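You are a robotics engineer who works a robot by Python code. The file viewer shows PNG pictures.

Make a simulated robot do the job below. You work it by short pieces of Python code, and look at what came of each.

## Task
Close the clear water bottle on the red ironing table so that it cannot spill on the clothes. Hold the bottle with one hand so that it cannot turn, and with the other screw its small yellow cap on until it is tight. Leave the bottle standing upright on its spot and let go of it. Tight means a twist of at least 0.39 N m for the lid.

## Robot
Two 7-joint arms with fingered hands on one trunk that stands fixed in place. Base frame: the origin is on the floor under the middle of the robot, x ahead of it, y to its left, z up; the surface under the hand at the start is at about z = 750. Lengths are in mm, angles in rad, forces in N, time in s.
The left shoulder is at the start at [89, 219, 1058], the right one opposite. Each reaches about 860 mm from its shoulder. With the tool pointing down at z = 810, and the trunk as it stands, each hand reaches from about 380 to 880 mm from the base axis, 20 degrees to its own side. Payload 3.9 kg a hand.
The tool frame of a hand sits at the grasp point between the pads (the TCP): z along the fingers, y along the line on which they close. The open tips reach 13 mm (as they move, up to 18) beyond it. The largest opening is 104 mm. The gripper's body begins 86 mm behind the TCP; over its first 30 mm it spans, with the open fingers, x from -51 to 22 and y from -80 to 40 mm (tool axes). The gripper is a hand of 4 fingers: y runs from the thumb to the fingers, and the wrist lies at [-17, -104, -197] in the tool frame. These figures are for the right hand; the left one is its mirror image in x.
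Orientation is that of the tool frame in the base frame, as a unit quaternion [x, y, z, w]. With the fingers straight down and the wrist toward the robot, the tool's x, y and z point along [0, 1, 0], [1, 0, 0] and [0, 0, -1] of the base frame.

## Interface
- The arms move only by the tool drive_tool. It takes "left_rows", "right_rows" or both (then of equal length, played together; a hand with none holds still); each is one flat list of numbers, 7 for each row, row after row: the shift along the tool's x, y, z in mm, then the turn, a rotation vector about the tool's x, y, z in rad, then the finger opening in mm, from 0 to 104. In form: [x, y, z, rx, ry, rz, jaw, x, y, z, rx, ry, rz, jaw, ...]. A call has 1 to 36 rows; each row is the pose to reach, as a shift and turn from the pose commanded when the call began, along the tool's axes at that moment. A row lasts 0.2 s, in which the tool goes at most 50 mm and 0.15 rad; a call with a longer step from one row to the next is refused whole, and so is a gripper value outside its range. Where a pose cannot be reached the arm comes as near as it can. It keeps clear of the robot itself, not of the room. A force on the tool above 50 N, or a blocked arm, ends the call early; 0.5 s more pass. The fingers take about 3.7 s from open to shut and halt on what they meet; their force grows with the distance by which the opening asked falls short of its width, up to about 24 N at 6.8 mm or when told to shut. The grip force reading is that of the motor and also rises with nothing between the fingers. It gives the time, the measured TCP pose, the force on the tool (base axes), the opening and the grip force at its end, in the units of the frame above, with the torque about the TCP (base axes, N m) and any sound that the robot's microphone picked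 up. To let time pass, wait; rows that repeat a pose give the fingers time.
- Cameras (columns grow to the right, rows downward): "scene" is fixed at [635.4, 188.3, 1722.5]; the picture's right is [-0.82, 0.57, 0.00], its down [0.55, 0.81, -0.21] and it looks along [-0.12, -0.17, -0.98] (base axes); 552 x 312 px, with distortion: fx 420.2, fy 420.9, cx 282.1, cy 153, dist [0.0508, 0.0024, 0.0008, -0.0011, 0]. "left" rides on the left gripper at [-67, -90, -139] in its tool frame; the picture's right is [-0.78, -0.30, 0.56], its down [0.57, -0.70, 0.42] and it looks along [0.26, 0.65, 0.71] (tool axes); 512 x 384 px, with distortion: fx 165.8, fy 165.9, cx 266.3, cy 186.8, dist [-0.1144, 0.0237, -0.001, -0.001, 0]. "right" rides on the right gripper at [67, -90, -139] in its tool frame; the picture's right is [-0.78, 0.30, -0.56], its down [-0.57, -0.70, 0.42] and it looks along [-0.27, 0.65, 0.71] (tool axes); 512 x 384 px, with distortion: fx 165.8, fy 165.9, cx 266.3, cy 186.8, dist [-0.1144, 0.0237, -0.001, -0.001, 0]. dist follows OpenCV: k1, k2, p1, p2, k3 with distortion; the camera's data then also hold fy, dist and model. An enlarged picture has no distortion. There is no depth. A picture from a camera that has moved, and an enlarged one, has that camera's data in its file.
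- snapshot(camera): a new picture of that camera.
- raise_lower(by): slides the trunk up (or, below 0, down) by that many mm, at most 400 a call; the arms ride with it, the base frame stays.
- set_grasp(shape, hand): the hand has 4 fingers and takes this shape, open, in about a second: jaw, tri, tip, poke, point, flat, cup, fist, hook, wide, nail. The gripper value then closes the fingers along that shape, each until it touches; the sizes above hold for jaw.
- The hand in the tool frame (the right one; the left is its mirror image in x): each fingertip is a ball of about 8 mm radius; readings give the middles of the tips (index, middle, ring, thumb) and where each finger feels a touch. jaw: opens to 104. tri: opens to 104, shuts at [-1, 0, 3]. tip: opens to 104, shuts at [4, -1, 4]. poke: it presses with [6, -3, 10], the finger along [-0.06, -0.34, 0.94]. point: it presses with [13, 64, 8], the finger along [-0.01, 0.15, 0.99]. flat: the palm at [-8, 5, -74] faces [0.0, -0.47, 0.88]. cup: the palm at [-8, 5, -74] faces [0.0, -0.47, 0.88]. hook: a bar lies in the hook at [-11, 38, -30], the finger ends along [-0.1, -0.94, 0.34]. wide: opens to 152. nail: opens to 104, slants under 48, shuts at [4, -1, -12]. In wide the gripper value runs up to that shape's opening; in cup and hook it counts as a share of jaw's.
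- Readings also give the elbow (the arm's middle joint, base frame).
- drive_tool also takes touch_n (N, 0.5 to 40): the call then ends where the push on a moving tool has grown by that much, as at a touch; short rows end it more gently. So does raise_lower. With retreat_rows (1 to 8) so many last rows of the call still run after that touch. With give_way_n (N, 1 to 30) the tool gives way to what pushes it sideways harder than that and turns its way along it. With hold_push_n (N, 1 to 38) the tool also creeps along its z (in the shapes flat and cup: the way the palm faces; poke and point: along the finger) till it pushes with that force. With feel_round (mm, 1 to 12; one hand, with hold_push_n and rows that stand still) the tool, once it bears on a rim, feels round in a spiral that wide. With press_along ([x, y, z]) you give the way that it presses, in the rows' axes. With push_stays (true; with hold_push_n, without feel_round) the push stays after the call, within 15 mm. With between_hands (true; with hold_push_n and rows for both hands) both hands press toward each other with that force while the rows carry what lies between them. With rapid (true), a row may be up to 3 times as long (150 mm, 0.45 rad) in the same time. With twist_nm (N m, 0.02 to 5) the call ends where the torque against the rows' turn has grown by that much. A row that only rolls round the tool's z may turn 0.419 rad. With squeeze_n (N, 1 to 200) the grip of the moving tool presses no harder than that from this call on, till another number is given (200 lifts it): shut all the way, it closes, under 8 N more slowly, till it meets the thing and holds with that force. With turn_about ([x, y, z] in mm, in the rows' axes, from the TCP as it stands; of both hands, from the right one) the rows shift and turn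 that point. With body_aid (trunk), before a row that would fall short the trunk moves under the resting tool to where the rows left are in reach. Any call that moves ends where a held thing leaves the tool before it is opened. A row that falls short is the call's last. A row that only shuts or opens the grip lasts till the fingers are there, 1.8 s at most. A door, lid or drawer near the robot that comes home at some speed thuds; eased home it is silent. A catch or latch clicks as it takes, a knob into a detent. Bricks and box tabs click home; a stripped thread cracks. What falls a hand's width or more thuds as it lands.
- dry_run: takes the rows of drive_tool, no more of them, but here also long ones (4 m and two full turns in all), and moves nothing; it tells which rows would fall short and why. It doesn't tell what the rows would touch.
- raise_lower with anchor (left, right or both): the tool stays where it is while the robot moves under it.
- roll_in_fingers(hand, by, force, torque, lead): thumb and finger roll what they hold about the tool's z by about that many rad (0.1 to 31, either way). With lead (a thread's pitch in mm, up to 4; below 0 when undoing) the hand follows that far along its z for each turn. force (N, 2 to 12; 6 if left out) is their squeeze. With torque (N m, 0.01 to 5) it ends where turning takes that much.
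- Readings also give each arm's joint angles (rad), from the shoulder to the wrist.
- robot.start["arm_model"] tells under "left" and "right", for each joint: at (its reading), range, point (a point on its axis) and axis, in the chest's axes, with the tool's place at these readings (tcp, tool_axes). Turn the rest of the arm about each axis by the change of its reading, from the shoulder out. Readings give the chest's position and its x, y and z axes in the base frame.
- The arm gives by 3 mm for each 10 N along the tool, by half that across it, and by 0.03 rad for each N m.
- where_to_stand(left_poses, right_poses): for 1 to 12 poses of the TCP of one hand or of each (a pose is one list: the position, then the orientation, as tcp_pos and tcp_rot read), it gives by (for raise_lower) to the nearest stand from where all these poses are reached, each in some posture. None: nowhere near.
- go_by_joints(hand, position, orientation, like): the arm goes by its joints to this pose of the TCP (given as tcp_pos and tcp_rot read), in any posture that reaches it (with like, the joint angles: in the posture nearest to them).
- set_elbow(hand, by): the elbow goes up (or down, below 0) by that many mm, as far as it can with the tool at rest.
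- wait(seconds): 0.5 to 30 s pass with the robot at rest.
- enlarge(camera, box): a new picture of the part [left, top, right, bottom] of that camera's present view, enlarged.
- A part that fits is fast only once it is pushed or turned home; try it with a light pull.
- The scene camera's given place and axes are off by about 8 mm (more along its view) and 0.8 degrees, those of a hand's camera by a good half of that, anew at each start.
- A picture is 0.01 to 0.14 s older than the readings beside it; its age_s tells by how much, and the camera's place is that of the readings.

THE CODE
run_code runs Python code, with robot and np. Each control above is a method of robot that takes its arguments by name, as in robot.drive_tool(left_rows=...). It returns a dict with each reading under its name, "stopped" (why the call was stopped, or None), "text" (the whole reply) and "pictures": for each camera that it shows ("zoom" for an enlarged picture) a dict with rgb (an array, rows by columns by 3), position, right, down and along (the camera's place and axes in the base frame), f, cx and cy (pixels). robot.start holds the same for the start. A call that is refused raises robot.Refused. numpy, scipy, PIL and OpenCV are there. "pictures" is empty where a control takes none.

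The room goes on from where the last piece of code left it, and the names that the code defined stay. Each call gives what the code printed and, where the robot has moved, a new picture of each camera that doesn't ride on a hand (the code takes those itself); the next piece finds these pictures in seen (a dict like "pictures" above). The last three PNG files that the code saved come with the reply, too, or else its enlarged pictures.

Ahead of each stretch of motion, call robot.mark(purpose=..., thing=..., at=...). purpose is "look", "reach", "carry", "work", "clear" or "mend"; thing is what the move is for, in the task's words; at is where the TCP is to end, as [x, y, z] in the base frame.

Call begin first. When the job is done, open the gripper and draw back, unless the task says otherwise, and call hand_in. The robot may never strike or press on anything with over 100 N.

Request:
begin()

```text
The code runs in /workdir/runs/start0.
time: 0.0
left_tcp_pos: [530.1, 294.5, 1185.5]
left_tcp_rot: [0.708, 0.707, 0.0, 0.0]
left_contact_force: [-0.1, 0.5, 0.1]
left_torque: [-0.01, 0.0, -0.01]
left_opening: 103.6
left_grip_force: 0.1
left_shape: jaw
left_fingertips: [[-12.2, 59.1, 2.8], [11.2, 59.7, 3.8], [35.2, 59.1, -0.1], [0.0, -59.8, 1.5]]
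left_joint angles: [1.236, 1.208, -0.204, 1.845, 1.335, -2.011, 0.698]
left_elbow: [271.8, 442.7, 1092.6]
right_tcp_pos: [617.9, -98.7, 1108.8]
right_tcp_rot: [0.707, 0.707, 0.0, -0.001]
right_contact_force: [0.4, 0.5, 0.2]
right_torque: [-0.03, -0.07, 0.0]
right_opening: 103.6
right_grip_force: 0.1
right_shape: jaw
right_fingertips: [[12.1, 58.0, 3.4], [-10.9, 60.1, 4.4], [-35.7, 59.8, -0.1], [-0.8, -59.7, 1.1]]
right_joint angles: [1.682, 0.991, -0.929, 1.37, -1.831, 1.607, -2.433]
right_elbow: [324.3, -360.0, 1158.3]
trunk travel left (down, up): [-497.0, 443.0]
chest position: [-0.8, 0.6, 1043.9]
chest axes: [[1.0, -0.0002, -0.0002], [0.0002, 1.0, -0.0001], [0.0002, 0.0001, 1.0]]
at 0 s; pictures: scene
```

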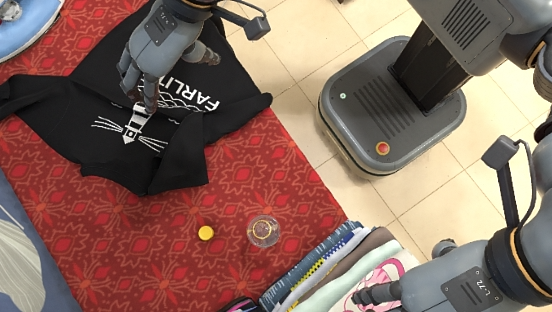

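```python
import json
from PIL import Image
print({k:v for k,v in robot.start.items() if k not in('pictures','text')})
p=robot.start['pictures']['scene']; print({k:v for k,v in p.items() if k!='rgb'})
def save(p,name,scale=1):
    im=Image.fromarray(p['rgb']); 
    if scale!=1: im=im.resize((int(im.width*scale),int(im.height*scale)),Image.LANCZOS)
    im.save(name)
z=robot.enlarge(camera='scene',box=[185,195,295,265])['pictures']['zoom'];print({k:v for k,v in z.items() if k!='rgb'}, z['rgb'].shape); save(z,'z0.png')
L0=robot.snapshot(camera='left')['pictures']['left']; save(L0,'l0.png',2)
R0=robot.snapshot(camera='right')['pictures']['right']; save(R0,'r0.png',2)
print({k:v for k,v in L0.items() if k!='rgb'})
print({k:v for k,v in R0.items() if k!='rgb'})
```

```text
{'stopped': None, 'time': 0.0, 'left_tcp_pos': [530.1, 294.5, 1185.5], 'left_tcp_rot': [0.708, 0.707, 0.0, 0.0], 'left_contact_force': [-0.1, 0.5, 0.1], 'left_torque': [-0.01, 0.0, -0.01], 'left_opening': 103.6, 'left_grip_force': 0.1, 'left_shape': 'jaw', 'left_fingertips': [[-12.2, 59.1, 2.8], [11.2, 59.7, 3.8], [35.2, 59.1, -0.1], [0.0, -59.8, 1.5]], 'left_joint angles': [1.236, 1.208, -0.204, 1.845, 1.335, -2.011, 0.698], 'left_elbow': [271.8, 442.7, 1092.6], 'right_tcp_pos': [617.9, -98.7, 1108.8], 'right_tcp_rot': [0.707, 0.707, 0.0, -0.001], 'right_contact_force': [0.4, 0.5, 0.2], 'right_torque': [-0.03, -0.07, 0.0], 'right_opening': 103.6, 'right_grip_force': 0.1, 'right_shape': 'jaw', 'right_fingertips': [[12.1, 58.0, 3.4], [-10.9, 60.1, 4.4], [-35.7, 59.8, -0.1], [-0.8, -59.7, 1.1]], 'right_joint angles': [1.682, 0.991, -0.929, 1.37, -1.831, 1.607, -2.433], 'right_elbow': [324.3, -360.0, 1158.3], 'trunk travel left (down, up)': [-497.0, 443.0], 'chest position': [-0.8, 0.6, 1043.9], 'chest axes':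 [[1.0, -0.0002, -0.0002], [0.0002, 1.0, -0.0001], [0.0002, 0.0001, 1.0]], 'arm_model': {'left': {'at': [1.23622, 1.20707, -0.20368, 1.84394, 1.33483, -2.0101, 0.69866], 'range': [[-1.15192, 2.96706], [-0.40143, 2.56563], [-2.56563, 2.56563], [0.03491, 2.51327], [-2.86234, 2.86234], [-2.00713, 2.00713], [-3.00197, 3.00197]], 'point': [[69.8, 153.5, 0.1], [89.2, 218.9, 13.3], [139.7, 289.4, 16.7], [271.5, 442.6, 48.5], [324.4, 399.3, 138.6], [425.0, 311.5, 337.8], [458.1, 311.5, 293.9]], 'axis': [[0.0001, -0.9553, -0.2956], [0.3281, -0.2792, 0.9024], [-0.5819, -0.8123, -0.0397], [0.6623, -0.445, -0.6027], [-0.2974, 0.5822, -0.7567], [-0.5138, -0.7656, -0.3871], [-0.6019, 0.0001, 0.7986]], 'slides': [False, False, False, False, False, False, False], 'tcp': [529.5, 294.7, 141.3], 'tool_axes': [[0.0002, 1.0, 0.0001], [1.0, -0.0002, 0.0001], [0.0001, 0.0001, -1.0]]}, 'right': {'at': [1.68267, 0.99117, -0.92869, 1.36956, -1.83102, 1.6071, -2.43369], 'range': [[-1.15192, 2.96706], [-0.40143, 2.56563], [-2.56563, 2.56563], [0.03491, 2.51327], [-2.86234, 2.86234], [-2.00713, 2.00713], [-3.00197, 3.00197]], 'point': [[69.8, -153.6, 0.1], [90.2, -216.4, 21.9], [156.6, -267.0, 45.4], [324.7, -361.8, 113.3], [408.2, -312.6, 171.5], [511.7, -115.2, 260.1], [544.8, -115.2, 216.1]], 'axis': [[-0.0001, -0.9554, 0.2955], [0.1117, -0.2936, -0.9494], [0.7657, -0.5835, 0.2706], [-0.4688, -0.2183, 0.8559], [0.5845, 0.6498, 0.4859], [-0.5193, 0.7597, -0.3913], [0.6018, 0.0, -0.7987]], 'slides': [False, False, False, False, False, False, False], 'tcp': [616.2, -98.4, 63.5], 'tool_axes': [[0.0, 1.0, 0.0001], [1.0, 0.0, 0.0], [0.0, 0.0001, -1.0]]}}}
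{'position': array([ 635.4,  188.3, 1722.5]), 'right': array([-0.8247,  0.5656,  0.    ]), 'down': array([ 0.553 ,  0.8064, -0.2096]), 'along': array([-0.1186, -0.1729, -0.9778]), 'f': 420.2, 'cx': 282.1, 'cy': 153.0, 'fy': 420.9, 'dist': array([ 0.0508,  0.0024,  0.0008, -0.0011,  0.    ]), 'model': 'radial', 'age_s': 0.076}
{'position': array([ 635.4,  188.3, 1722.5]), 'right': array([-0.8247,  0.5656,  0.    ]), 'down': array([ 0.553 ,  0.8064, -0.2096]), 'along': array([-0.1186, -0.1729, -0.9778]), 'f': 1898.1, 'cx': 465.2, 'cy': -188.5, 'age_s': 0.076} (315, 552, 3)
{'position': array([ 440.7,  227.1, 1325.3]), 'right': array([-0.2963, -0.7761, -0.5567]), 'down': array([-0.7017,  0.5722, -0.4244]), 'along': array([ 0.6479,  0.2649, -0.7141]), 'f': 165.8, 'cx': 266.3, 'cy': 186.8, 'fy': 165.9, 'dist': array([-0.1144,  0.0237, -0.001 , -0.001 ,  0.    ]), 'model': 'radial', 'age_s': 0.038}
{'position': array([ 526.9,  -30.3, 1248.2]), 'right': array([ 0.2959, -0.7768,  0.5559]), 'down': array([-0.7021, -0.5715, -0.4247]), 'along': array([ 0.6476, -0.2646, -0.7145]), 'f': 165.8, 'cx': 266.3, 'cy': 186.8, 'fy': 165.9, 'dist': array([-0.1144,  0.0237, -0.001 , -0.001 ,  0.    ]), 'model': 'radial', 'age_s': 0.036}
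at 0 s; pictures: z0.png, l0.png, r0.png
```

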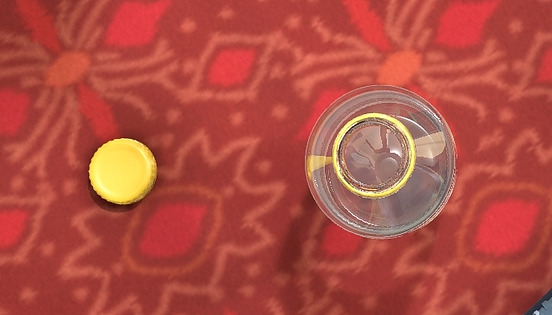

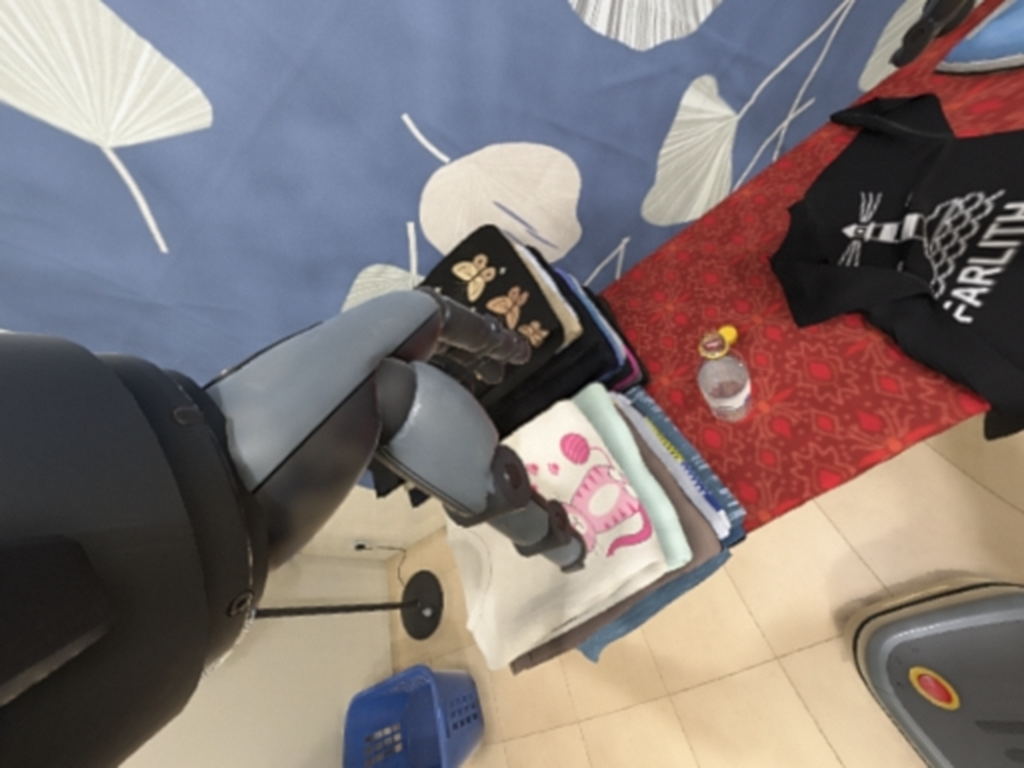

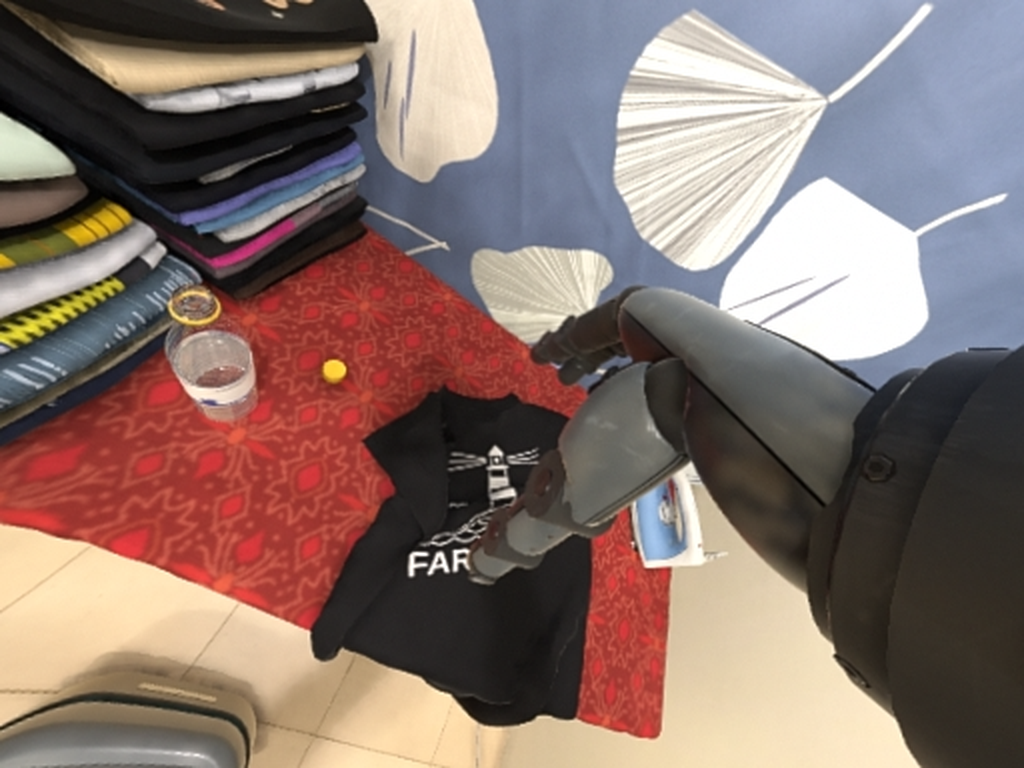

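```python
def info(p): return {k:v for k,v in p.items() if k!='rgb'}
zS=z
zL=robot.enlarge(camera='left',box=[322,152,402,217])['pictures']['zoom']; save(zL,'zl.png',2);print(info(zL),zL['rgb'].shape)
zR=robot.enlarge(camera='right',box=[70,132,190,222])['pictures']['zoom']; save(zR,'zr.png',2);print(info(zR),zR['rgb'].shape)
save(zS,'zs.png',2)
```

```text
{'position': array([ 440.7,  227.1, 1325.3]), 'right': array([-0.2963, -0.7761, -0.5567]), 'down': array([-0.7017,  0.5722, -0.4244]), 'along': array([ 0.6479,  0.2649, -0.7141]), 'f': 900.2, 'cx': -299.1, 'cy': 204.5, 'age_s': 0.038} (384, 512, 3)
{'position': array([ 526.9,  -30.3, 1248.2]), 'right': array([ 0.2959, -0.7768,  0.5559]), 'down': array([-0.7021, -0.5715, -0.4247]), 'along': array([ 0.6476, -0.2646, -0.7145]), 'f': 576.2, 'cx': 783.3, 'cy': 229.7, 'age_s': 0.036} (384, 512, 3)
at 0 s; pictures: zl.png, zr.png, zs.png
```

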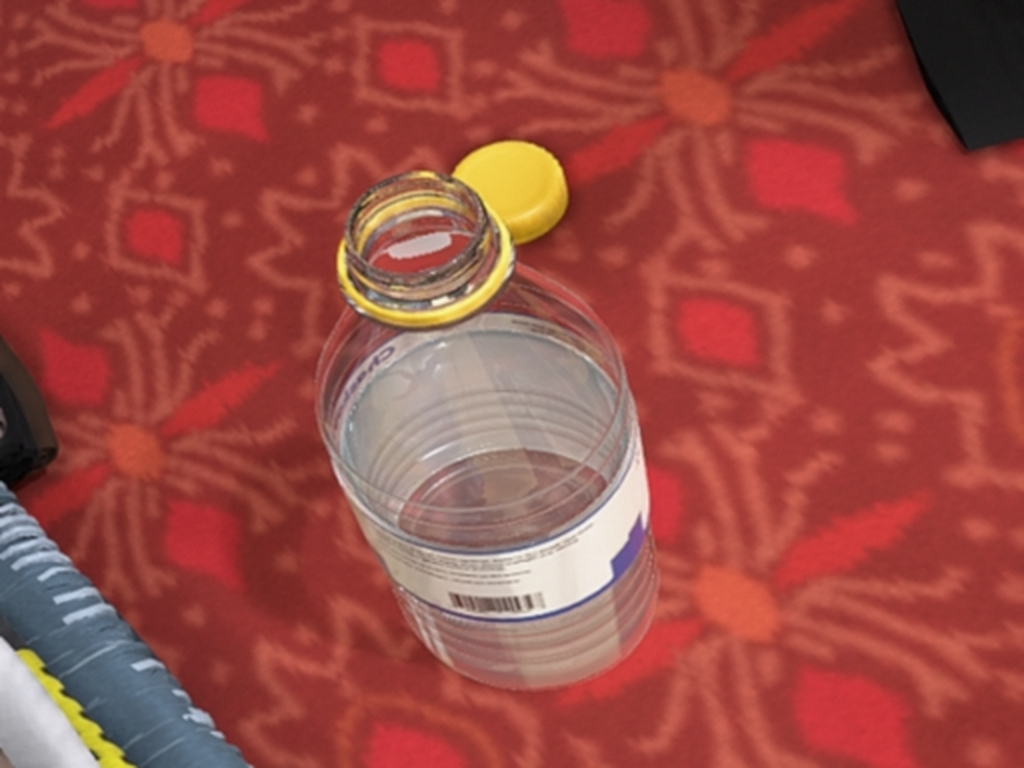

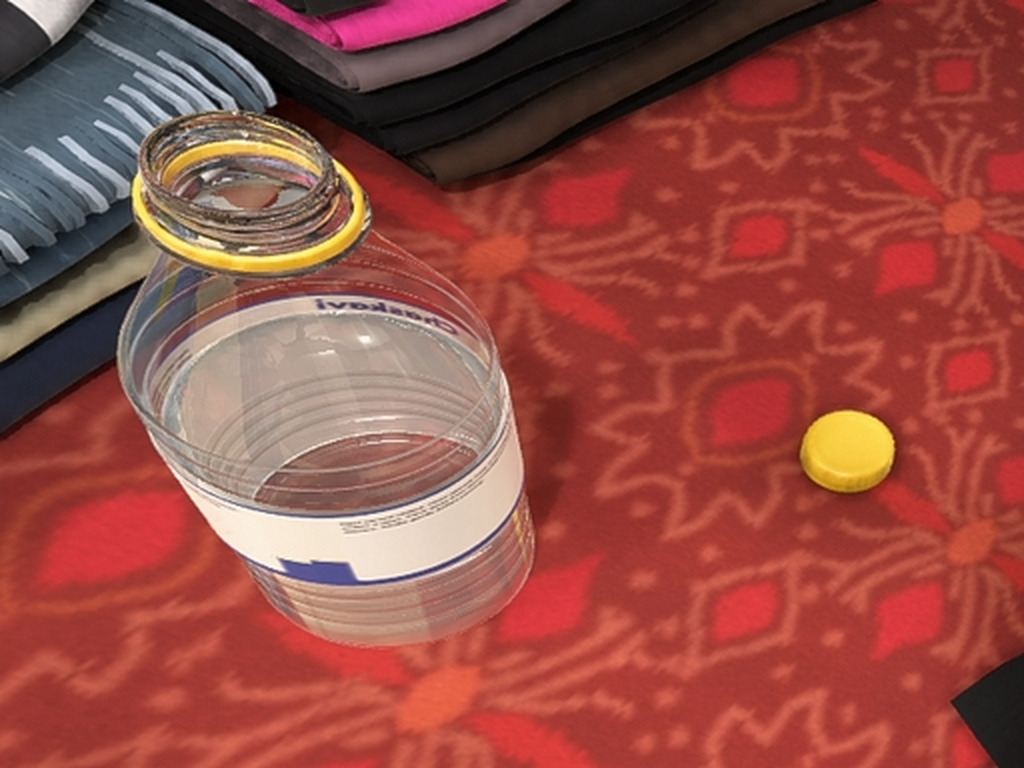

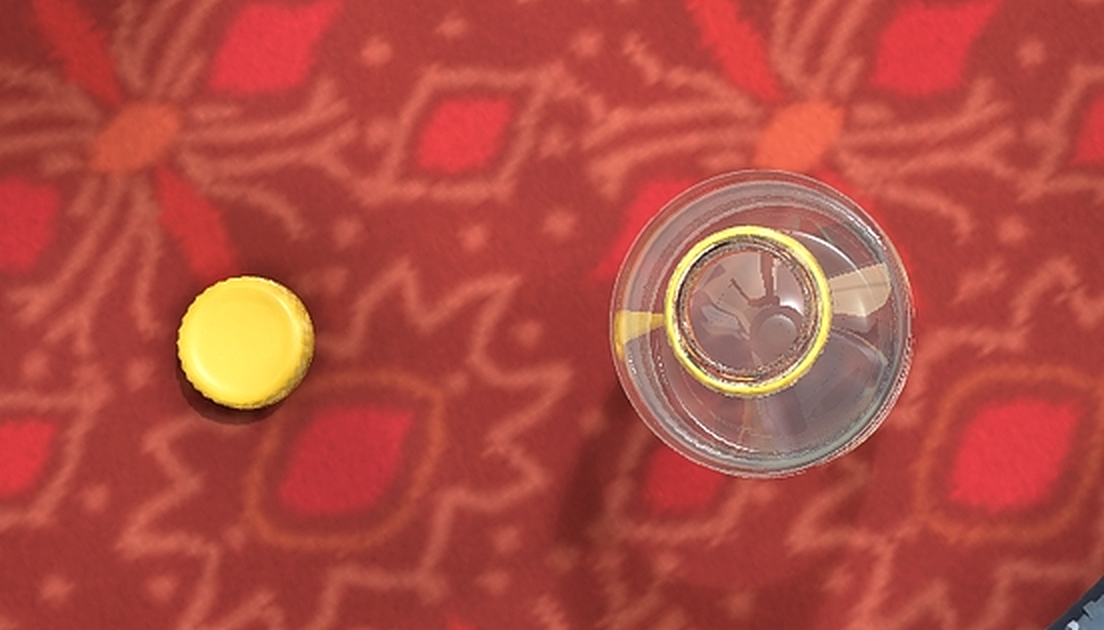

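```python
import cv2
from scipy.spatial.transform import Rotation as Rot
def ray(p,u,v):
    if 'dist' in p:
        K=np.array([[p['f'],0,p['cx']],[0,p['fy'],p['cy']],[0,0,1]])
        x,y=cv2.undistortPointsIter(np.array([[[u,v]]],float),K,np.array(p['dist']),None,None,(3,100,1e-9))[0,0]
    else: x=(u-p['cx'])/p['f']; y=(v-p['cy'])/p['f']
    d=np.array(p['along'])+x*np.array(p['right'])+y*np.array(p['down'])
    return np.array(p['position'],float),d/np.linalg.norm(d)
def proj(p,P):
    P=np.atleast_2d(P)-np.array(p['position'])
    c=np.stack([P@p['right'],P@p['down'],P@p['along']],1)
    if 'dist' in p:
        K=np.array([[p['f'],0,p['cx']],[0,p['fy'],p['cy']],[0,0,1]])
        return cv2.projectPoints(c,np.zeros(3),np.zeros(3),K,np.array(p['dist']))[0][:,0]
    return np.stack([p['cx']+p['f']*c[:,0]/c[:,2],p['cy']+p['f']*c[:,1]/c[:,2]],1)
def tri(rs):
    A=np.zeros((3,3));b=np.zeros(3)
    for o,d in rs:
        M=np.eye(3)-np.outer(d,d);A+=M;b+=M@o
    X=np.linalg.solve(A,b)
    return X.round(1),[round(float(np.linalg.norm(np.cross(X-o,d))),1) for o,d in rs]
def onz(r,z): o,d=r; return (o+d*(z-o[2])/d[2]).round(1)
def r2(p,u,v): return ray(p,u/2-.25,v/2-.25)
F={'cap':[(240,340),(508,181),(847,439)],
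'mouth':[(744,309),(416,226),(237,167)],
'ring':[(748,311),(426,258),(251,205)],
'fl1':[(801,136),(737,602),(437,700)],
'fl2':[(135,139),(697,97),(971,542)],
'd1':[(461,134),(718,333),(746,611)],
}
for k,(a,b,c) in F.items():
    rs=[r2(zS,*a),r2(zL,*b),r2(zR,*c)]
    print(k,tri(rs),tri(rs[1:]),[onz(r,750) for r in rs])
```

```text
cap (array([755.6,  71.8, 758.5]), [8.5, 5.5, 9.2]) (array([739.7,  72.6, 781.3]), [2.0, 2.0]) [array([765.3,  70.1, 750. ]), array([759.3,  63.9, 750. ]), array([751.6,  78.9, 750. ])]
mouth (array([644.9, 145.9, 961.5]), [6.9, 3.9, 7.1]) (array([637.3, 143.8, 970.3]), [2.4, 2.4]) [array([656.3, 135.5, 750. ]), array([763.7,  92.4, 750. ]), array([720.3, 279.9, 750. ])]
ring (array([644.7, 146.1, 948.6]), [7.0, 3.9, 7.1]) (array([636.9, 144. , 957.8]), [2.4, 2.4]) [array([655.8, 136.5, 750. ]), array([752.1,  97.3, 750. ]), array([711.4, 266.9, 750. ])]
fl1 (array([613. , 107.4, 750. ]), [7.2, 2.7, 8.3]) (array([606.3, 106.8, 763.6]), [3.6, 3.6]) [array([620.2, 107.7, 750. ]), array([614.1, 104.8, 750. ]), array([604.9, 109.4, 750. ])]
fl2 (array([753.6,  11.8, 740.5]), [8.0, 5.0, 9.3]) (array([737.8,  15.5, 764.6]), [2.5, 2.5]) [array([760.5,  12.4, 750. ]), array([748.4,  10.1, 750. ]), array([741.4,  16.3, 750. ])]
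d1 (array([684. ,  58.4, 743.4]), [7.8, 3.4, 8.7]) (array([673.5,  59.8, 761.6]), [2.8, 2.8]) [array([691.3,  58.3, 750. ]), array([681.3,  56.8, 750. ]), array([674.2,  61.1, 750. ])]
at 0 s; pictures: none, as the robot has not moved
```

```python
a=robot.enlarge(camera='scene',box=[210,190,426,312])['pictures']['zoom']; save(a,'a.png',2)
b=robot.enlarge(camera='left',box=[200,105,420,345])['pictures']['zoom']; save(b,'b.png',2.5)
c=robot.enlarge(camera='right',box=[0,0,220,270])['pictures']['zoom']; save(c,'c.png',2.5)
for q in(a,b,c):print(info(q),q['rgb'].shape)
```

```text
{'position': array([ 635.4,  188.3, 1722.5]), 'right': array([-0.8247,  0.5656,  0.    ]), 'down': array([ 0.553 ,  0.8064, -0.2096]), 'along': array([-0.1186, -0.1729, -0.9778]), 'f': 1078.6, 'cx': 184.4, 'cy': -92.0, 'age_s': 0.076} (315, 552, 3)
{'position': array([ 440.7,  227.1, 1325.3]), 'right': array([-0.2963, -0.7761, -0.5567]), 'down': array([-0.7017,  0.5722, -0.4244]), 'along': array([ 0.6479,  0.2649, -0.7141]), 'f': 229.8, 'cx': 183.0, 'cy': 127.7, 'age_s': 0.038} (384, 512, 3)
{'position': array([ 526.9,  -30.3, 1248.2]), 'right': array([ 0.2959, -0.7768,  0.5559]), 'down': array([-0.7021, -0.5715, -0.4247]), 'along': array([ 0.6476, -0.2646, -0.7145]), 'f': 206.6, 'cx': 401.6, 'cy': 266.4, 'age_s': 0.036} (384, 512, 3)
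at 0 s; pictures: a.png, b.png, c.png
```

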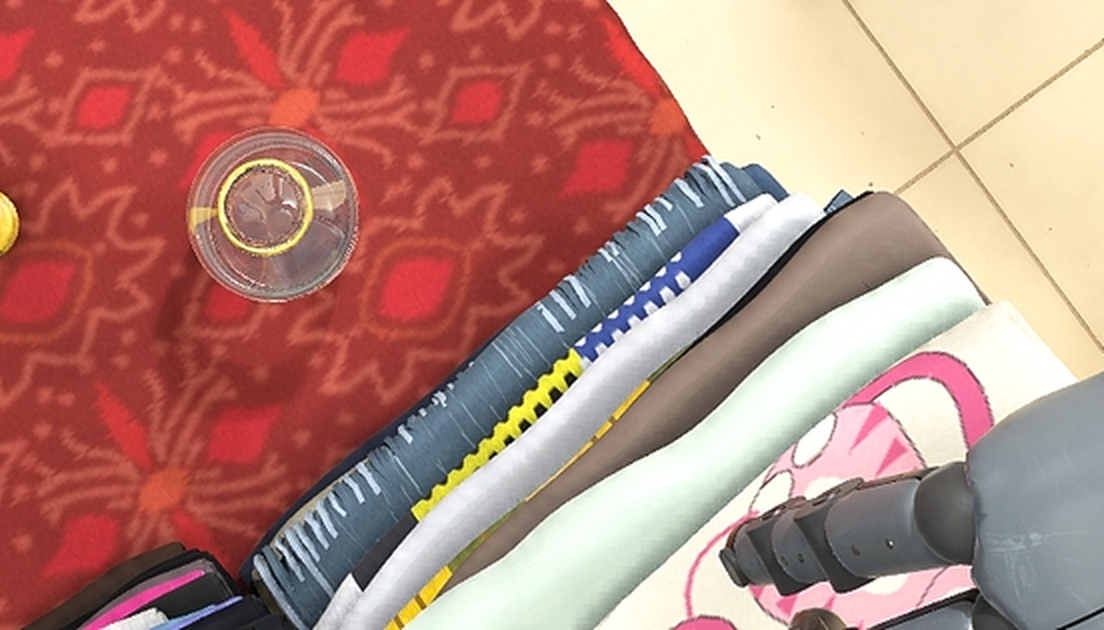

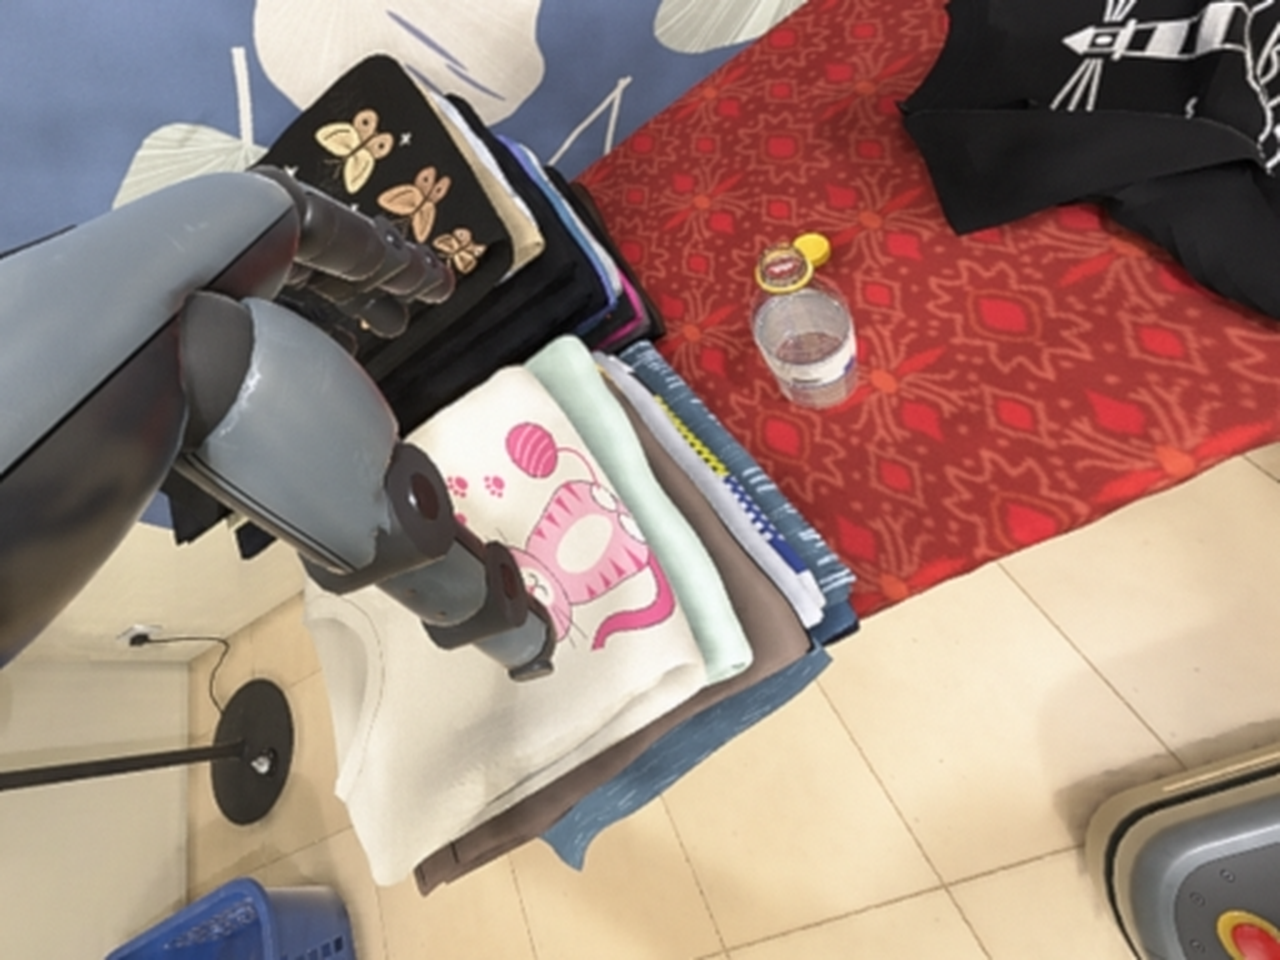

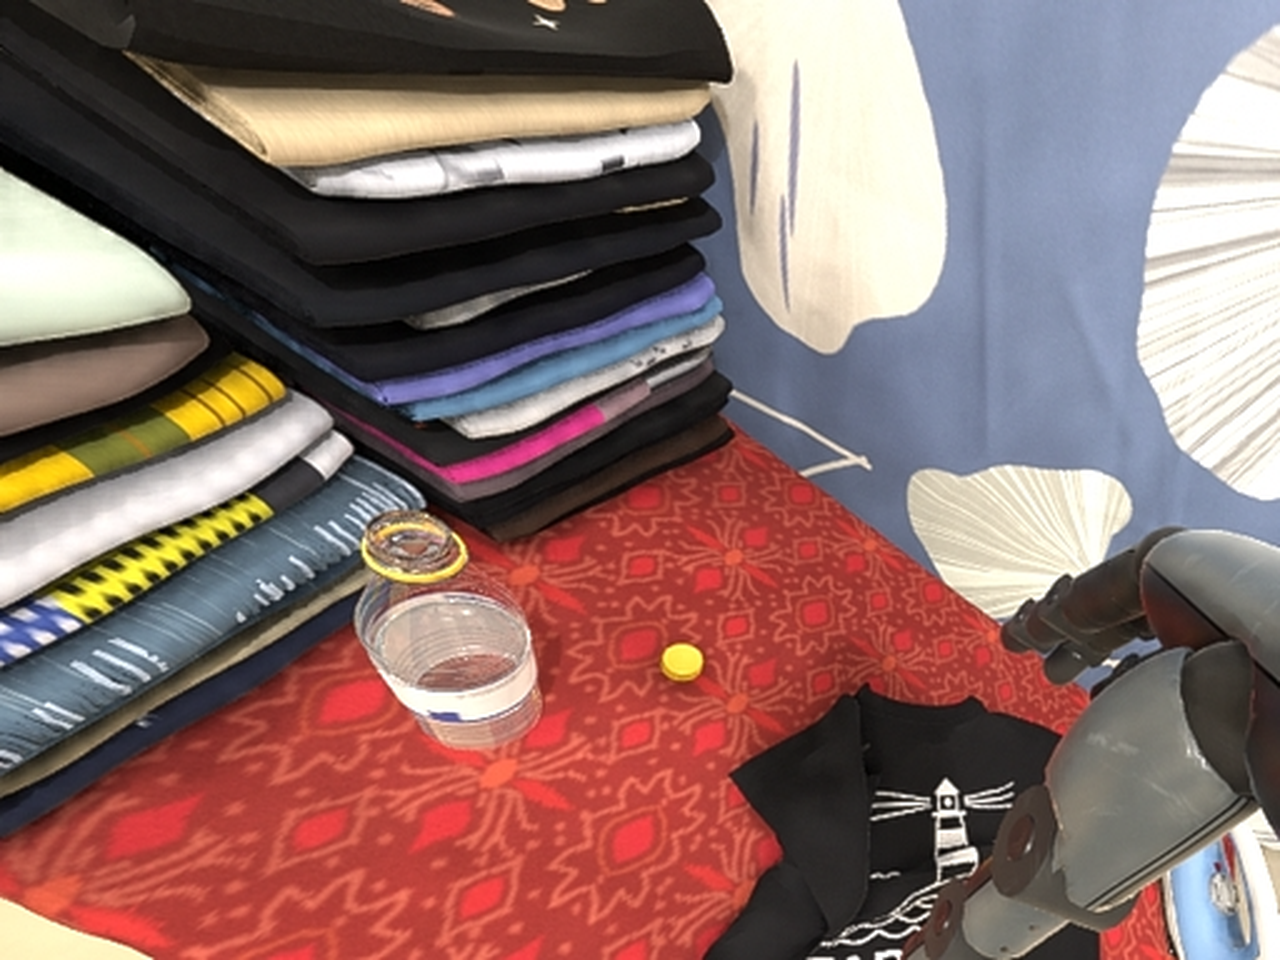

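```python
def rs_(p,u,v,s): return ray(p,(u+.5)/s-.5,(v+.5)/s-.5)
A_,B_,C_=a,b,c
G={'yel/blue':[(578,355),(727,475),(60,597)],
'green near':[(945,260),(750,660),None],
'brown near':[(880,194),(808,645),None],
'jeans near':[(712,158),(855,580),None],
'white near':[(805,197),(820,620),None],
'top near':[(1005,302),(705,680),None],
'cat tail':[(985,400),(655,618),None],
'green far':[None,(570,337),(188,300)],
'jeans far':[(255,555),(645,343),(420,495)],
'beige near':[None,(540,247),(275,160)],
'black top far':[None,(385,57),(728,70)],
'x':[None,(405,139),(545,22)],
'brown bottom':[(180,545),(663,330),(500,538)],
'table fl':[(668,115),(893,587),(62,897)],
}
for k,v in G.items():
    rs=[rs_(p,*uv,s) for p,uv,s in zip((A_,B_,C_),v,(2,2.5,2.5)) if uv]
    print(k,tri(rs))
S0=robot.start['pictures']['scene']
for uv in [(272,108),(345,215),(206,183),(147,196),(0,170),(83,311)]: print(uv,onz(ray(S0,*uv),750))
```

```text
yel/blue (array([578.9, 255.5, 857.7]), [6.4, 4.3, 5.4])
green near (array([465.2, 293.9, 948.4]), [3.5, 3.5])
brown near (array([463.1, 266.5, 917.4]), [2.8, 2.8])
jeans near (array([490.4, 225.2, 821.5]), [2.9, 2.9])
white near (array([475.4, 256.9, 858.3]), [2.6, 2.6])
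top near (array([463.3, 313.2, 975.6]), [2.9, 2.9])
cat tail (array([493.3, 324.3, 993. ]), [9.6, 9.6])
green far (array([686.4, 283.8, 955.7]), [5.4, 5.4])
jeans far (array([726.8, 250.4, 825. ]), [6.4, 3.9, 8.0])
beige near (array([ 720. ,  260. , 1024.4]), [2.6, 2.6])
black top far (array([1041.8,  288.8, 1049.4]), [7.3, 7.3])
x (array([ 903. ,  308.3, 1049. ]), [3.1, 3.1])
brown bottom (array([756.6, 231.2, 772.1]), [6.5, 5.7, 9.0])
table fl (array([480.3, 203.4, 750.2]), [4.4, 2.6, 6.7])
(272, 108) [474.7 -89.2 750. ]
(345, 215) [480.6 217.3 750. ]
(206, 183) [703.6 -25.  750. ]
(147, 196) [830.9 -76.2 750. ]
(0, 170) [1072.7 -316.7  750. ]
(83, 311) [1066.6   60.3  750. ]
at 0 s; pictures: none, as the robot has not moved
```

```python
from scipy.optimize import least_squares
VIEWS=[]  # dict(cam, stop, pic, Rt, pt)
STATE=dict(robot.start)
def pose(h,s=None):
    s=s or STATE
    return np.array(s[h+'_tcp_pos'],float),Rot.from_quat(s[h+'_tcp_rot']).as_matrix()
def zoom_at(cam,P,half,base=None):
    base=base or robot.snapshot(camera=cam)['pictures'][cam]
    u,v=proj(base,np.array(P,float))[0]; H,W=base['rgb'].shape[:2]
    hw=half; hh=half*H/W
    u=min(max(u,hw),W-hw); v=min(max(v,hh),H-hh)
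    return robot.enlarge(camera=cam,box=[int(round(u-hw)),int(round(v-hh)),int(round(u+hw)),int(round(v+hh))])['pictures']['zoom']
def rect(p,c,half=40,res=0.5,z=750):
    g=np.arange(-half,half+1e-6,res)
    X,Y=np.meshgrid(c[0]+g,c[1]+g)
    uv=proj(p,np.stack([X.ravel(),Y.ravel(),np.full(X.size,z)],1)).astype(np.float32)
    return cv2.remap(p['rgb'],uv[:,0].reshape(X.shape),uv[:,1].reshape(X.shape),cv2.INTER_CUBIC)
tiles=[]
for p in (S0,L0,R0): tiles.append(rect(p,(750,-50),400,2.0))
Image.fromarray(np.hstack(tiles)).save('rect.png')
pl,Rl=pose('left');pr,Rr=pose('right')
def mark(p,pts,s=2,rad=None):
    im=cv2.resize(p['rgb'],None,fx=s,fy=s,interpolation=cv2.INTER_CUBIC)
    for P in pts:
        u,v=(proj(p,np.array(P,float))[0]+.5)*s-.5
        r=3 if rad is None else int(rad*p['f']*s/((np.array(P)-p['position'])@p['along']))
        cv2.circle(im,(int(round(u)),int(round(v))),r,(0,255,0),1)
    return im
tl=[pl+Rl@np.array(t) for t in STATE['left_fingertips']]; tr=[pr+Rr@np.array(t) for t in STATE['right_fingertips']]
sR=zoom_at('scene',pr,70,S0); sL=zoom_at('scene',pl,70,S0)
Image.fromarray(mark(sR,tr,2,8)).save('sR.png');Image.fromarray(mark(sL,tl,2,8)).save('sL.png')
```

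```text
at 0 s; pictures: rect.png, sR.png, sL.png
```

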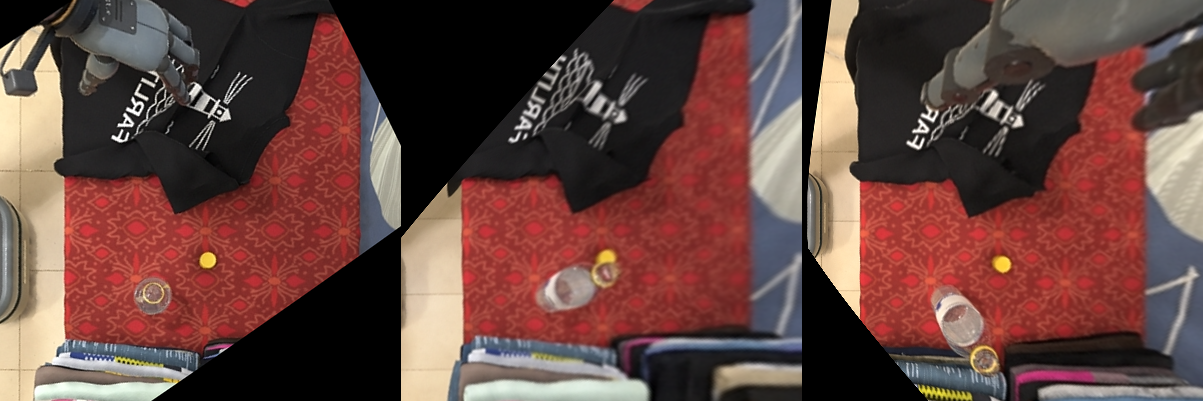

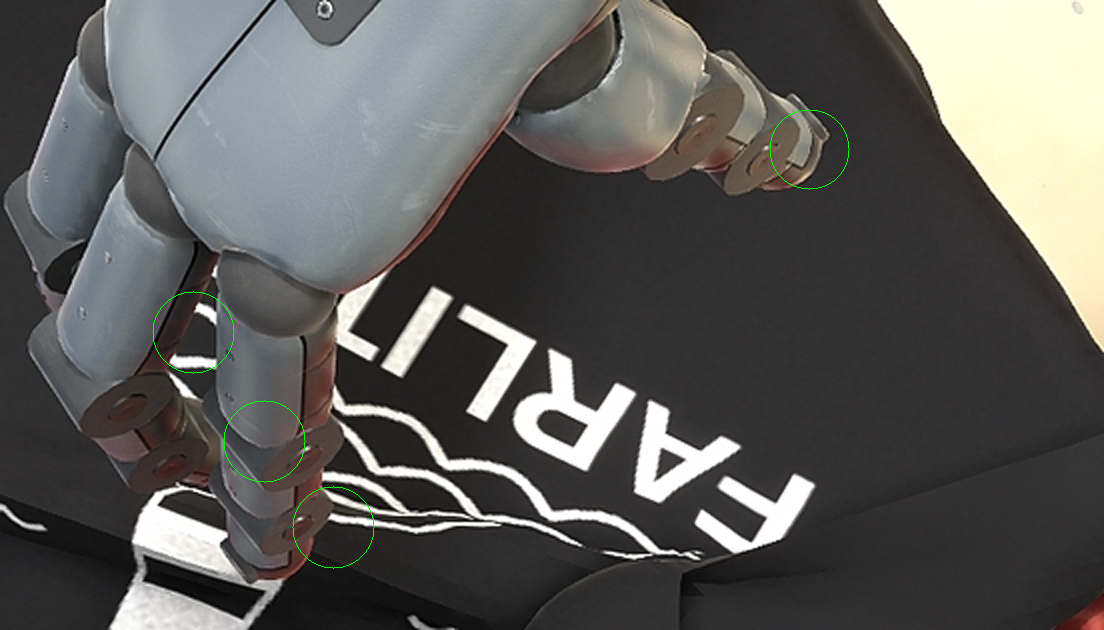

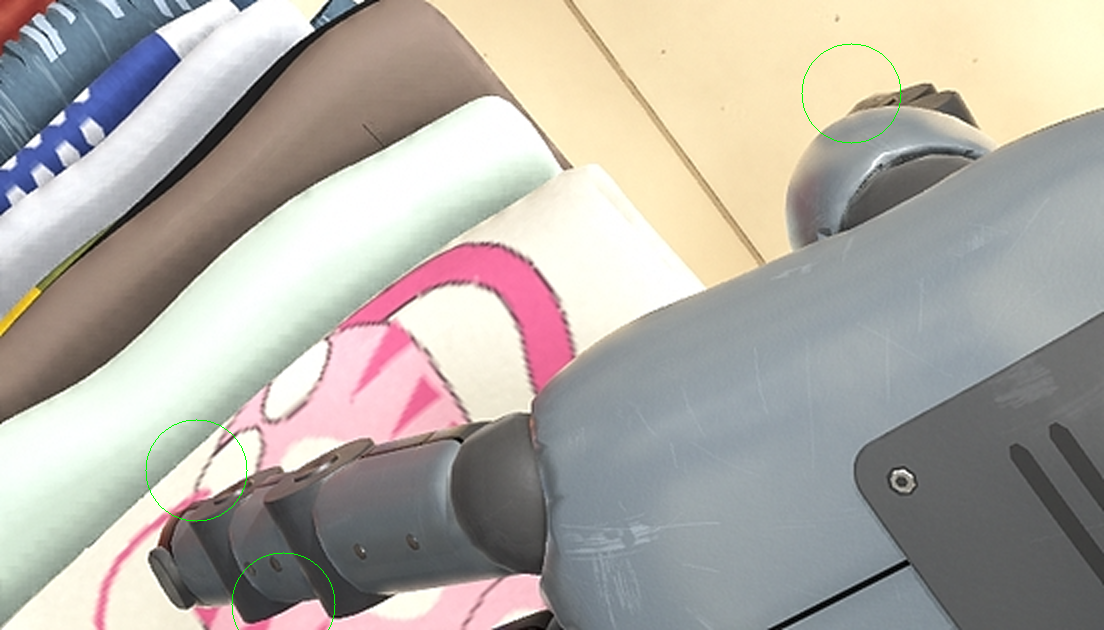

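```python
PTS=[(520,-40),(520,30),(520,100),(520,170),(570,-50),(570,20),(575,90),(570,170),(625,-30),(625,40),(680,20),(690,80),(720,130),(710,190),(760,10),(770,130),(770,190),(820,0),(820,70),(830,150),(890,-60),(890,10),(890,90),(960,-100),(960,0),(950,70),(1020,-150),(1020,-40),(1000,-250)]
REF={}
def feat(im):
    g=im.astype(np.float32); g=np.log(g+20)
    g=g[...,:2]
    return cv2.GaussianBlur(g,(0,0),1.5)-cv2.GaussianBlur(g,(0,0),14)
for i,c in enumerate(PTS):
    zz=zoom_at('scene',(*c,750),46,S0); REF[i]=rect(zz,c,24,0.5)
def camR(p): 
    M=np.stack([p['right'],p['down'],p['along']],1); U,_,V=np.linalg.svd(M); return U@V
def ob(cam,stop,p,name,P=None,uv=None,sig=1.0):
    R=camR(p); o=np.array(p['position'],float)
    d=(np.array(P)-o) if P is not None else ray(p,*uv)[1]
    c=R.T@d
    return dict(cam=cam,stop=stop,o=o,R=R,name=name,d=c/np.linalg.norm(c),sig=sig)
OBS=[ob('scene',0,S0,i,P=(*c,750)) for i,c in enumerate(PTS)]
def match_all(cam,stop,thr=0.7):
    base=robot.snapshot(camera=cam)['pictures'][cam]; out=[]
    for i,c in enumerate(PTS):
        P=np.array((*c,750.)); v=P-base['position']; dist=np.linalg.norm(v)
        if v@base['along']/dist<0.45: continue
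        u,w=proj(base,P)[0]
        if not(10<u<502 and 10<w<374): continue
        zz=zoom_at(cam,P,min(150,max(43,166*110/dist/(v@base['along']/dist))),base)
        im=rect(zz,c,50,0.5)
        m=cv2.matchTemplate(feat(im),feat(REF[i]),cv2.TM_CCOEFF_NORMED)
        _,mx,_,(x,y)=cv2.minMaxLoc(m)
        if mx<thr or not(0<x<m.shape[1]-1 and 0<y<m.shape[0]-1): continue
        sx=.5*(m[y,x-1]-m[y,x+1])/(m[y,x-1]-2*mx+m[y,x+1]); sy=.5*(m[y-1,x]-m[y+1,x])/(m[y-1,x]-2*mx+m[y+1,x])
        dx=(x+sx-52)*.5; dy=(y+sy-52)*.5
        o=ob(cam,stop,base,i,P=(c[0]+dx,c[1]+dy,750)); o['dbg']=(c,round(float(dx),1),round(float(dy),1),round(mx,2)); out.append(o)
    return out
oL=match_all('left',0);oR=match_all('right',0)
for o in oL+oR: print(o['cam'],o['dbg'])
save(S0,'s0.png')
```

```text
left ((520, -40), -6.1, 2.3, 0.96)
left ((520, 30), -5.1, 0.3, 0.95)
left ((520, 100), -4.5, -1.3, 0.96)
left ((520, 170), -3.6, -2.9, 0.97)
left ((570, -50), -7.6, 2.0, 0.96)
left ((570, 20), -6.7, 0.1, 0.97)
left ((575, 90), -5.9, -1.5, 0.96)
left ((570, 170), -4.8, -3.7, 0.96)
left ((625, -30), -8.6, 0.5, 0.97)
left ((625, 40), -7.7, -1.0, 0.97)
left ((680, 20), -9.0, -1.2, 0.97)
left ((760, 10), -11.4, -1.8, 0.95)
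left ((770, 190), -9.2, -7.2, 0.97)
left ((820, 0), -13.2, -2.2, 0.94)
left ((820, 70), -11.8, -4.2, 0.94)
left ((830, 150), -11.4, -6.3, 0.96)
left ((890, -60), -15.3, -1.3, 0.95)
left ((890, 10), -14.7, -3.6, 0.93)
left ((890, 90), -13.7, -5.6, 0.97)
left ((960, -100), -17.8, -1.4, 0.95)
left ((960, 0), -16.1, -3.9, 0.96)
left ((950, 70), -15.2, -5.8, 0.96)
left ((1020, -150), -20.0, -0.7, 0.95)
left ((1020, -40), -18.5, -3.6, 0.96)
left ((1000, -250), -20.8, 2.1, 0.97)
right ((520, -40), -13.5, 5.1, 0.98)
right ((520, 30), -13.4, 3.5, 0.96)
right ((520, 100), -13.3, 2.3, 0.96)
right ((520, 170), -13.1, 1.1, 0.98)
right ((570, -50), -14.7, 5.3, 0.96)
right ((570, 20), -14.5, 3.7, 0.98)
right ((575, 90), -14.4, 2.6, 0.97)
right ((570, 170), -14.2, 0.8, 0.97)
right ((625, -30), -15.7, 4.5, 0.97)
right ((625, 40), -15.5, 3.4, 0.98)
right ((680, 20), -16.5, 3.5, 0.98)
right ((690, 80), -16.8, 2.2, 0.96)
right ((720, 130), -17.7, 1.3, 0.83)
right ((760, 10), -18.9, 3.7, 0.97)
right ((770, 130), -18.6, 0.5, 0.98)
right ((770, 190), -18.4, -0.7, 0.97)
right ((820, 0), -20.5, 4.0, 0.96)
right ((820, 70), -20.0, 2.3, 0.96)
right ((830, 150), -20.5, 0.0, 0.96)
right ((890, -60), -22.6, 5.6, 0.95)
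right ((890, 10), -22.3, 3.3, 0.93)
right ((890, 90), -22.5, 1.0, 0.98)
right ((960, -100), -25.0, 6.5, 0.96)
right ((960, 0), -24.3, 3.6, 0.96)
right ((950, 70), -24.1, 1.6, 0.96)
at 0 s; pictures: s0.png
```

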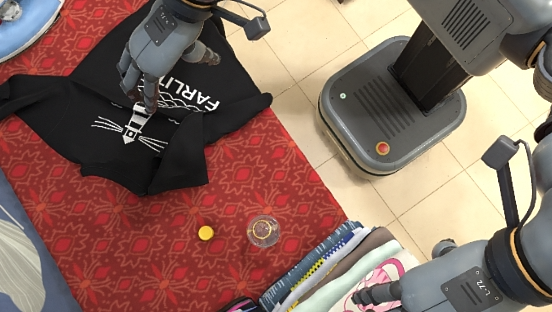

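```python
OBS+=oL+oR
def h2(u,v,s=2): return ((u+.5)/s-.5,(v+.5)/s-.5)
for k in('cap','mouth','ring'):
    for cam,p,uv in zip(('scene','left','right'),(zS,zL,zR),F[k]): OBS.append(ob(cam,0,p,k,uv=h2(*uv),sig=2))
KNOWN={'ri':tr[0],'rt':tr[3],'li':tl[0]}
OBS+= [ob('scene',0,sR,'ri',uv=h2(272,541),sig=6),ob('scene',0,sR,'rt',uv=h2(785,152),sig=6),ob('scene',0,sL,'li',uv=h2(205,553),sig=6)]
CAL={}
def BA(obs,free,verbose=True,ztab=(750,4)):
    cams=['scene','left','right']; stops=sorted({(o['cam'],o['stop']) for o in obs if o['cam']!='scene'})
    n=len(PTS); fk=list(free)
    x0=np.concatenate([np.zeros(18),[750],np.array(PTS,float).ravel(),np.concatenate([free[k] for k in fk]),np.zeros(6*len(stops))])
    i0=19+2*n; i1=i0+3*len(fk)
    def res(x):
        r=[]
        Rc=[Rot.from_rotvec(x[6*j+3:6*j+6]/1000).as_matrix() for j in range(3)]
        Rs=[Rot.from_rotvec(x[i1+6*j+3:i1+6*j+6]/1000).as_matrix() for j in range(len(stops))]
        for o in obs:
            j=cams.index(o['cam']); nm=o['name']
            if isinstance(nm,int): P=np.array([x[19+2*nm],x[20+2*nm],x[18]])
            elif nm in KNOWN: P=KNOWN[nm]
            else: k=fk.index(nm);P=x[i0+3*k:i0+3*k+3]
            t=x[6*j:6*j+3]; R=Rc[j]
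            if j:
                k=stops.index((o['cam'],o['stop'])); t=t+x[i1+6*k:i1+6*k+3]; R=Rs[k]@R
            c=R.T@(o['R'].T@(P-o['o'])-t); c/=np.linalg.norm(c)
            r.append((c-o['d'])/(0.0006*o['sig']))
        r.append(x[:18]/np.array([6,6,12,10,10,10,3,3,4,5,5,5,3,3,4,5,5,5.]))
        r.append([(x[18]-ztab[0])/ztab[1]])
        r.append(x[i1:]/np.tile([.4,.4,.4,1,1,1],len(stops)))
        return np.concatenate(r)
    s=least_squares(res,x0); x=s.x; sd=np.sqrt(np.diag(np.linalg.inv(s.jac.T@s.jac)))
    for j,cm in enumerate(cams): CAL[cm]=x[6*j:6*j+6].copy()
    for k,st in enumerate(stops): CAL[st]=x[i1+6*k:i1+6*k+6].copy()
    out={k:x[i0+3*i:i0+3*i+3] for i,k in enumerate(fk)}
    if verbose:
        print('rms',np.sqrt(np.mean(s.fun**2)),'table',x[18].round(1),sd[18].round(1))
        for cm in CAL: print(cm,CAL[cm].round(1))
        for i,k in enumerate(fk): print(k,out[k].round(1),sd[i0+3*i:i0+3*i+3].round(1))
    out['zt']=x[18]; out['pts']=x[19:i0].reshape(-1,2)
    return out
FREE={'cap':[755,71,762],'mouth':[642,144,963],'ring':[642,144,950]}
E=BA(OBS,FREE)
def cor(p,cam,stop=None):
    q=dict(p); R=camR(p); x=CAL[cam].copy()
    if (cam,stop) in CAL: x=x+CAL[(cam,stop)]
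    q['position']=np.array(p['position'])+R@x[:3]; R2=R@Rot.from_rotvec(x[3:]/1000).as_matrix()
    q['right'],q['down'],q['along']=R2.T; return q
fl=zoom_at('left',pl,110,L0);fr=zoom_at('right',pr,110,R0)
Image.fromarray(mark(cor(fl,'left'),tl,2,8)).save('fl.png');Image.fromarray(mark(cor(fr,'right'),tr,2,8)).save('fr.png')
```

```text
rms 0.2779519889797287 table 749.9 3.3
scene [-0.2 -5.1 22.2 -0.9  5.9  4.2]
left [-0.7  0.1 -2.9 -5.4 -0.4 -4.4]
right [3.3 0.2 3.7 2.  5.2 3.1]
('left', 0) [-0.   0.  -0.  -0.2 -0.  -0.2]
('right', 0) [0.1 0.  0.  0.1 0.2 0.1]
cap [749.9  69.8 767. ] [2.2 1.7 3.7]
mouth [643.  142.7 962.9] [1.5 1.4 2.6]
ring [642.7 142.8 950. ] [1.5 1.4 2.6]
at 0 s; pictures: fl.png, fr.png
```

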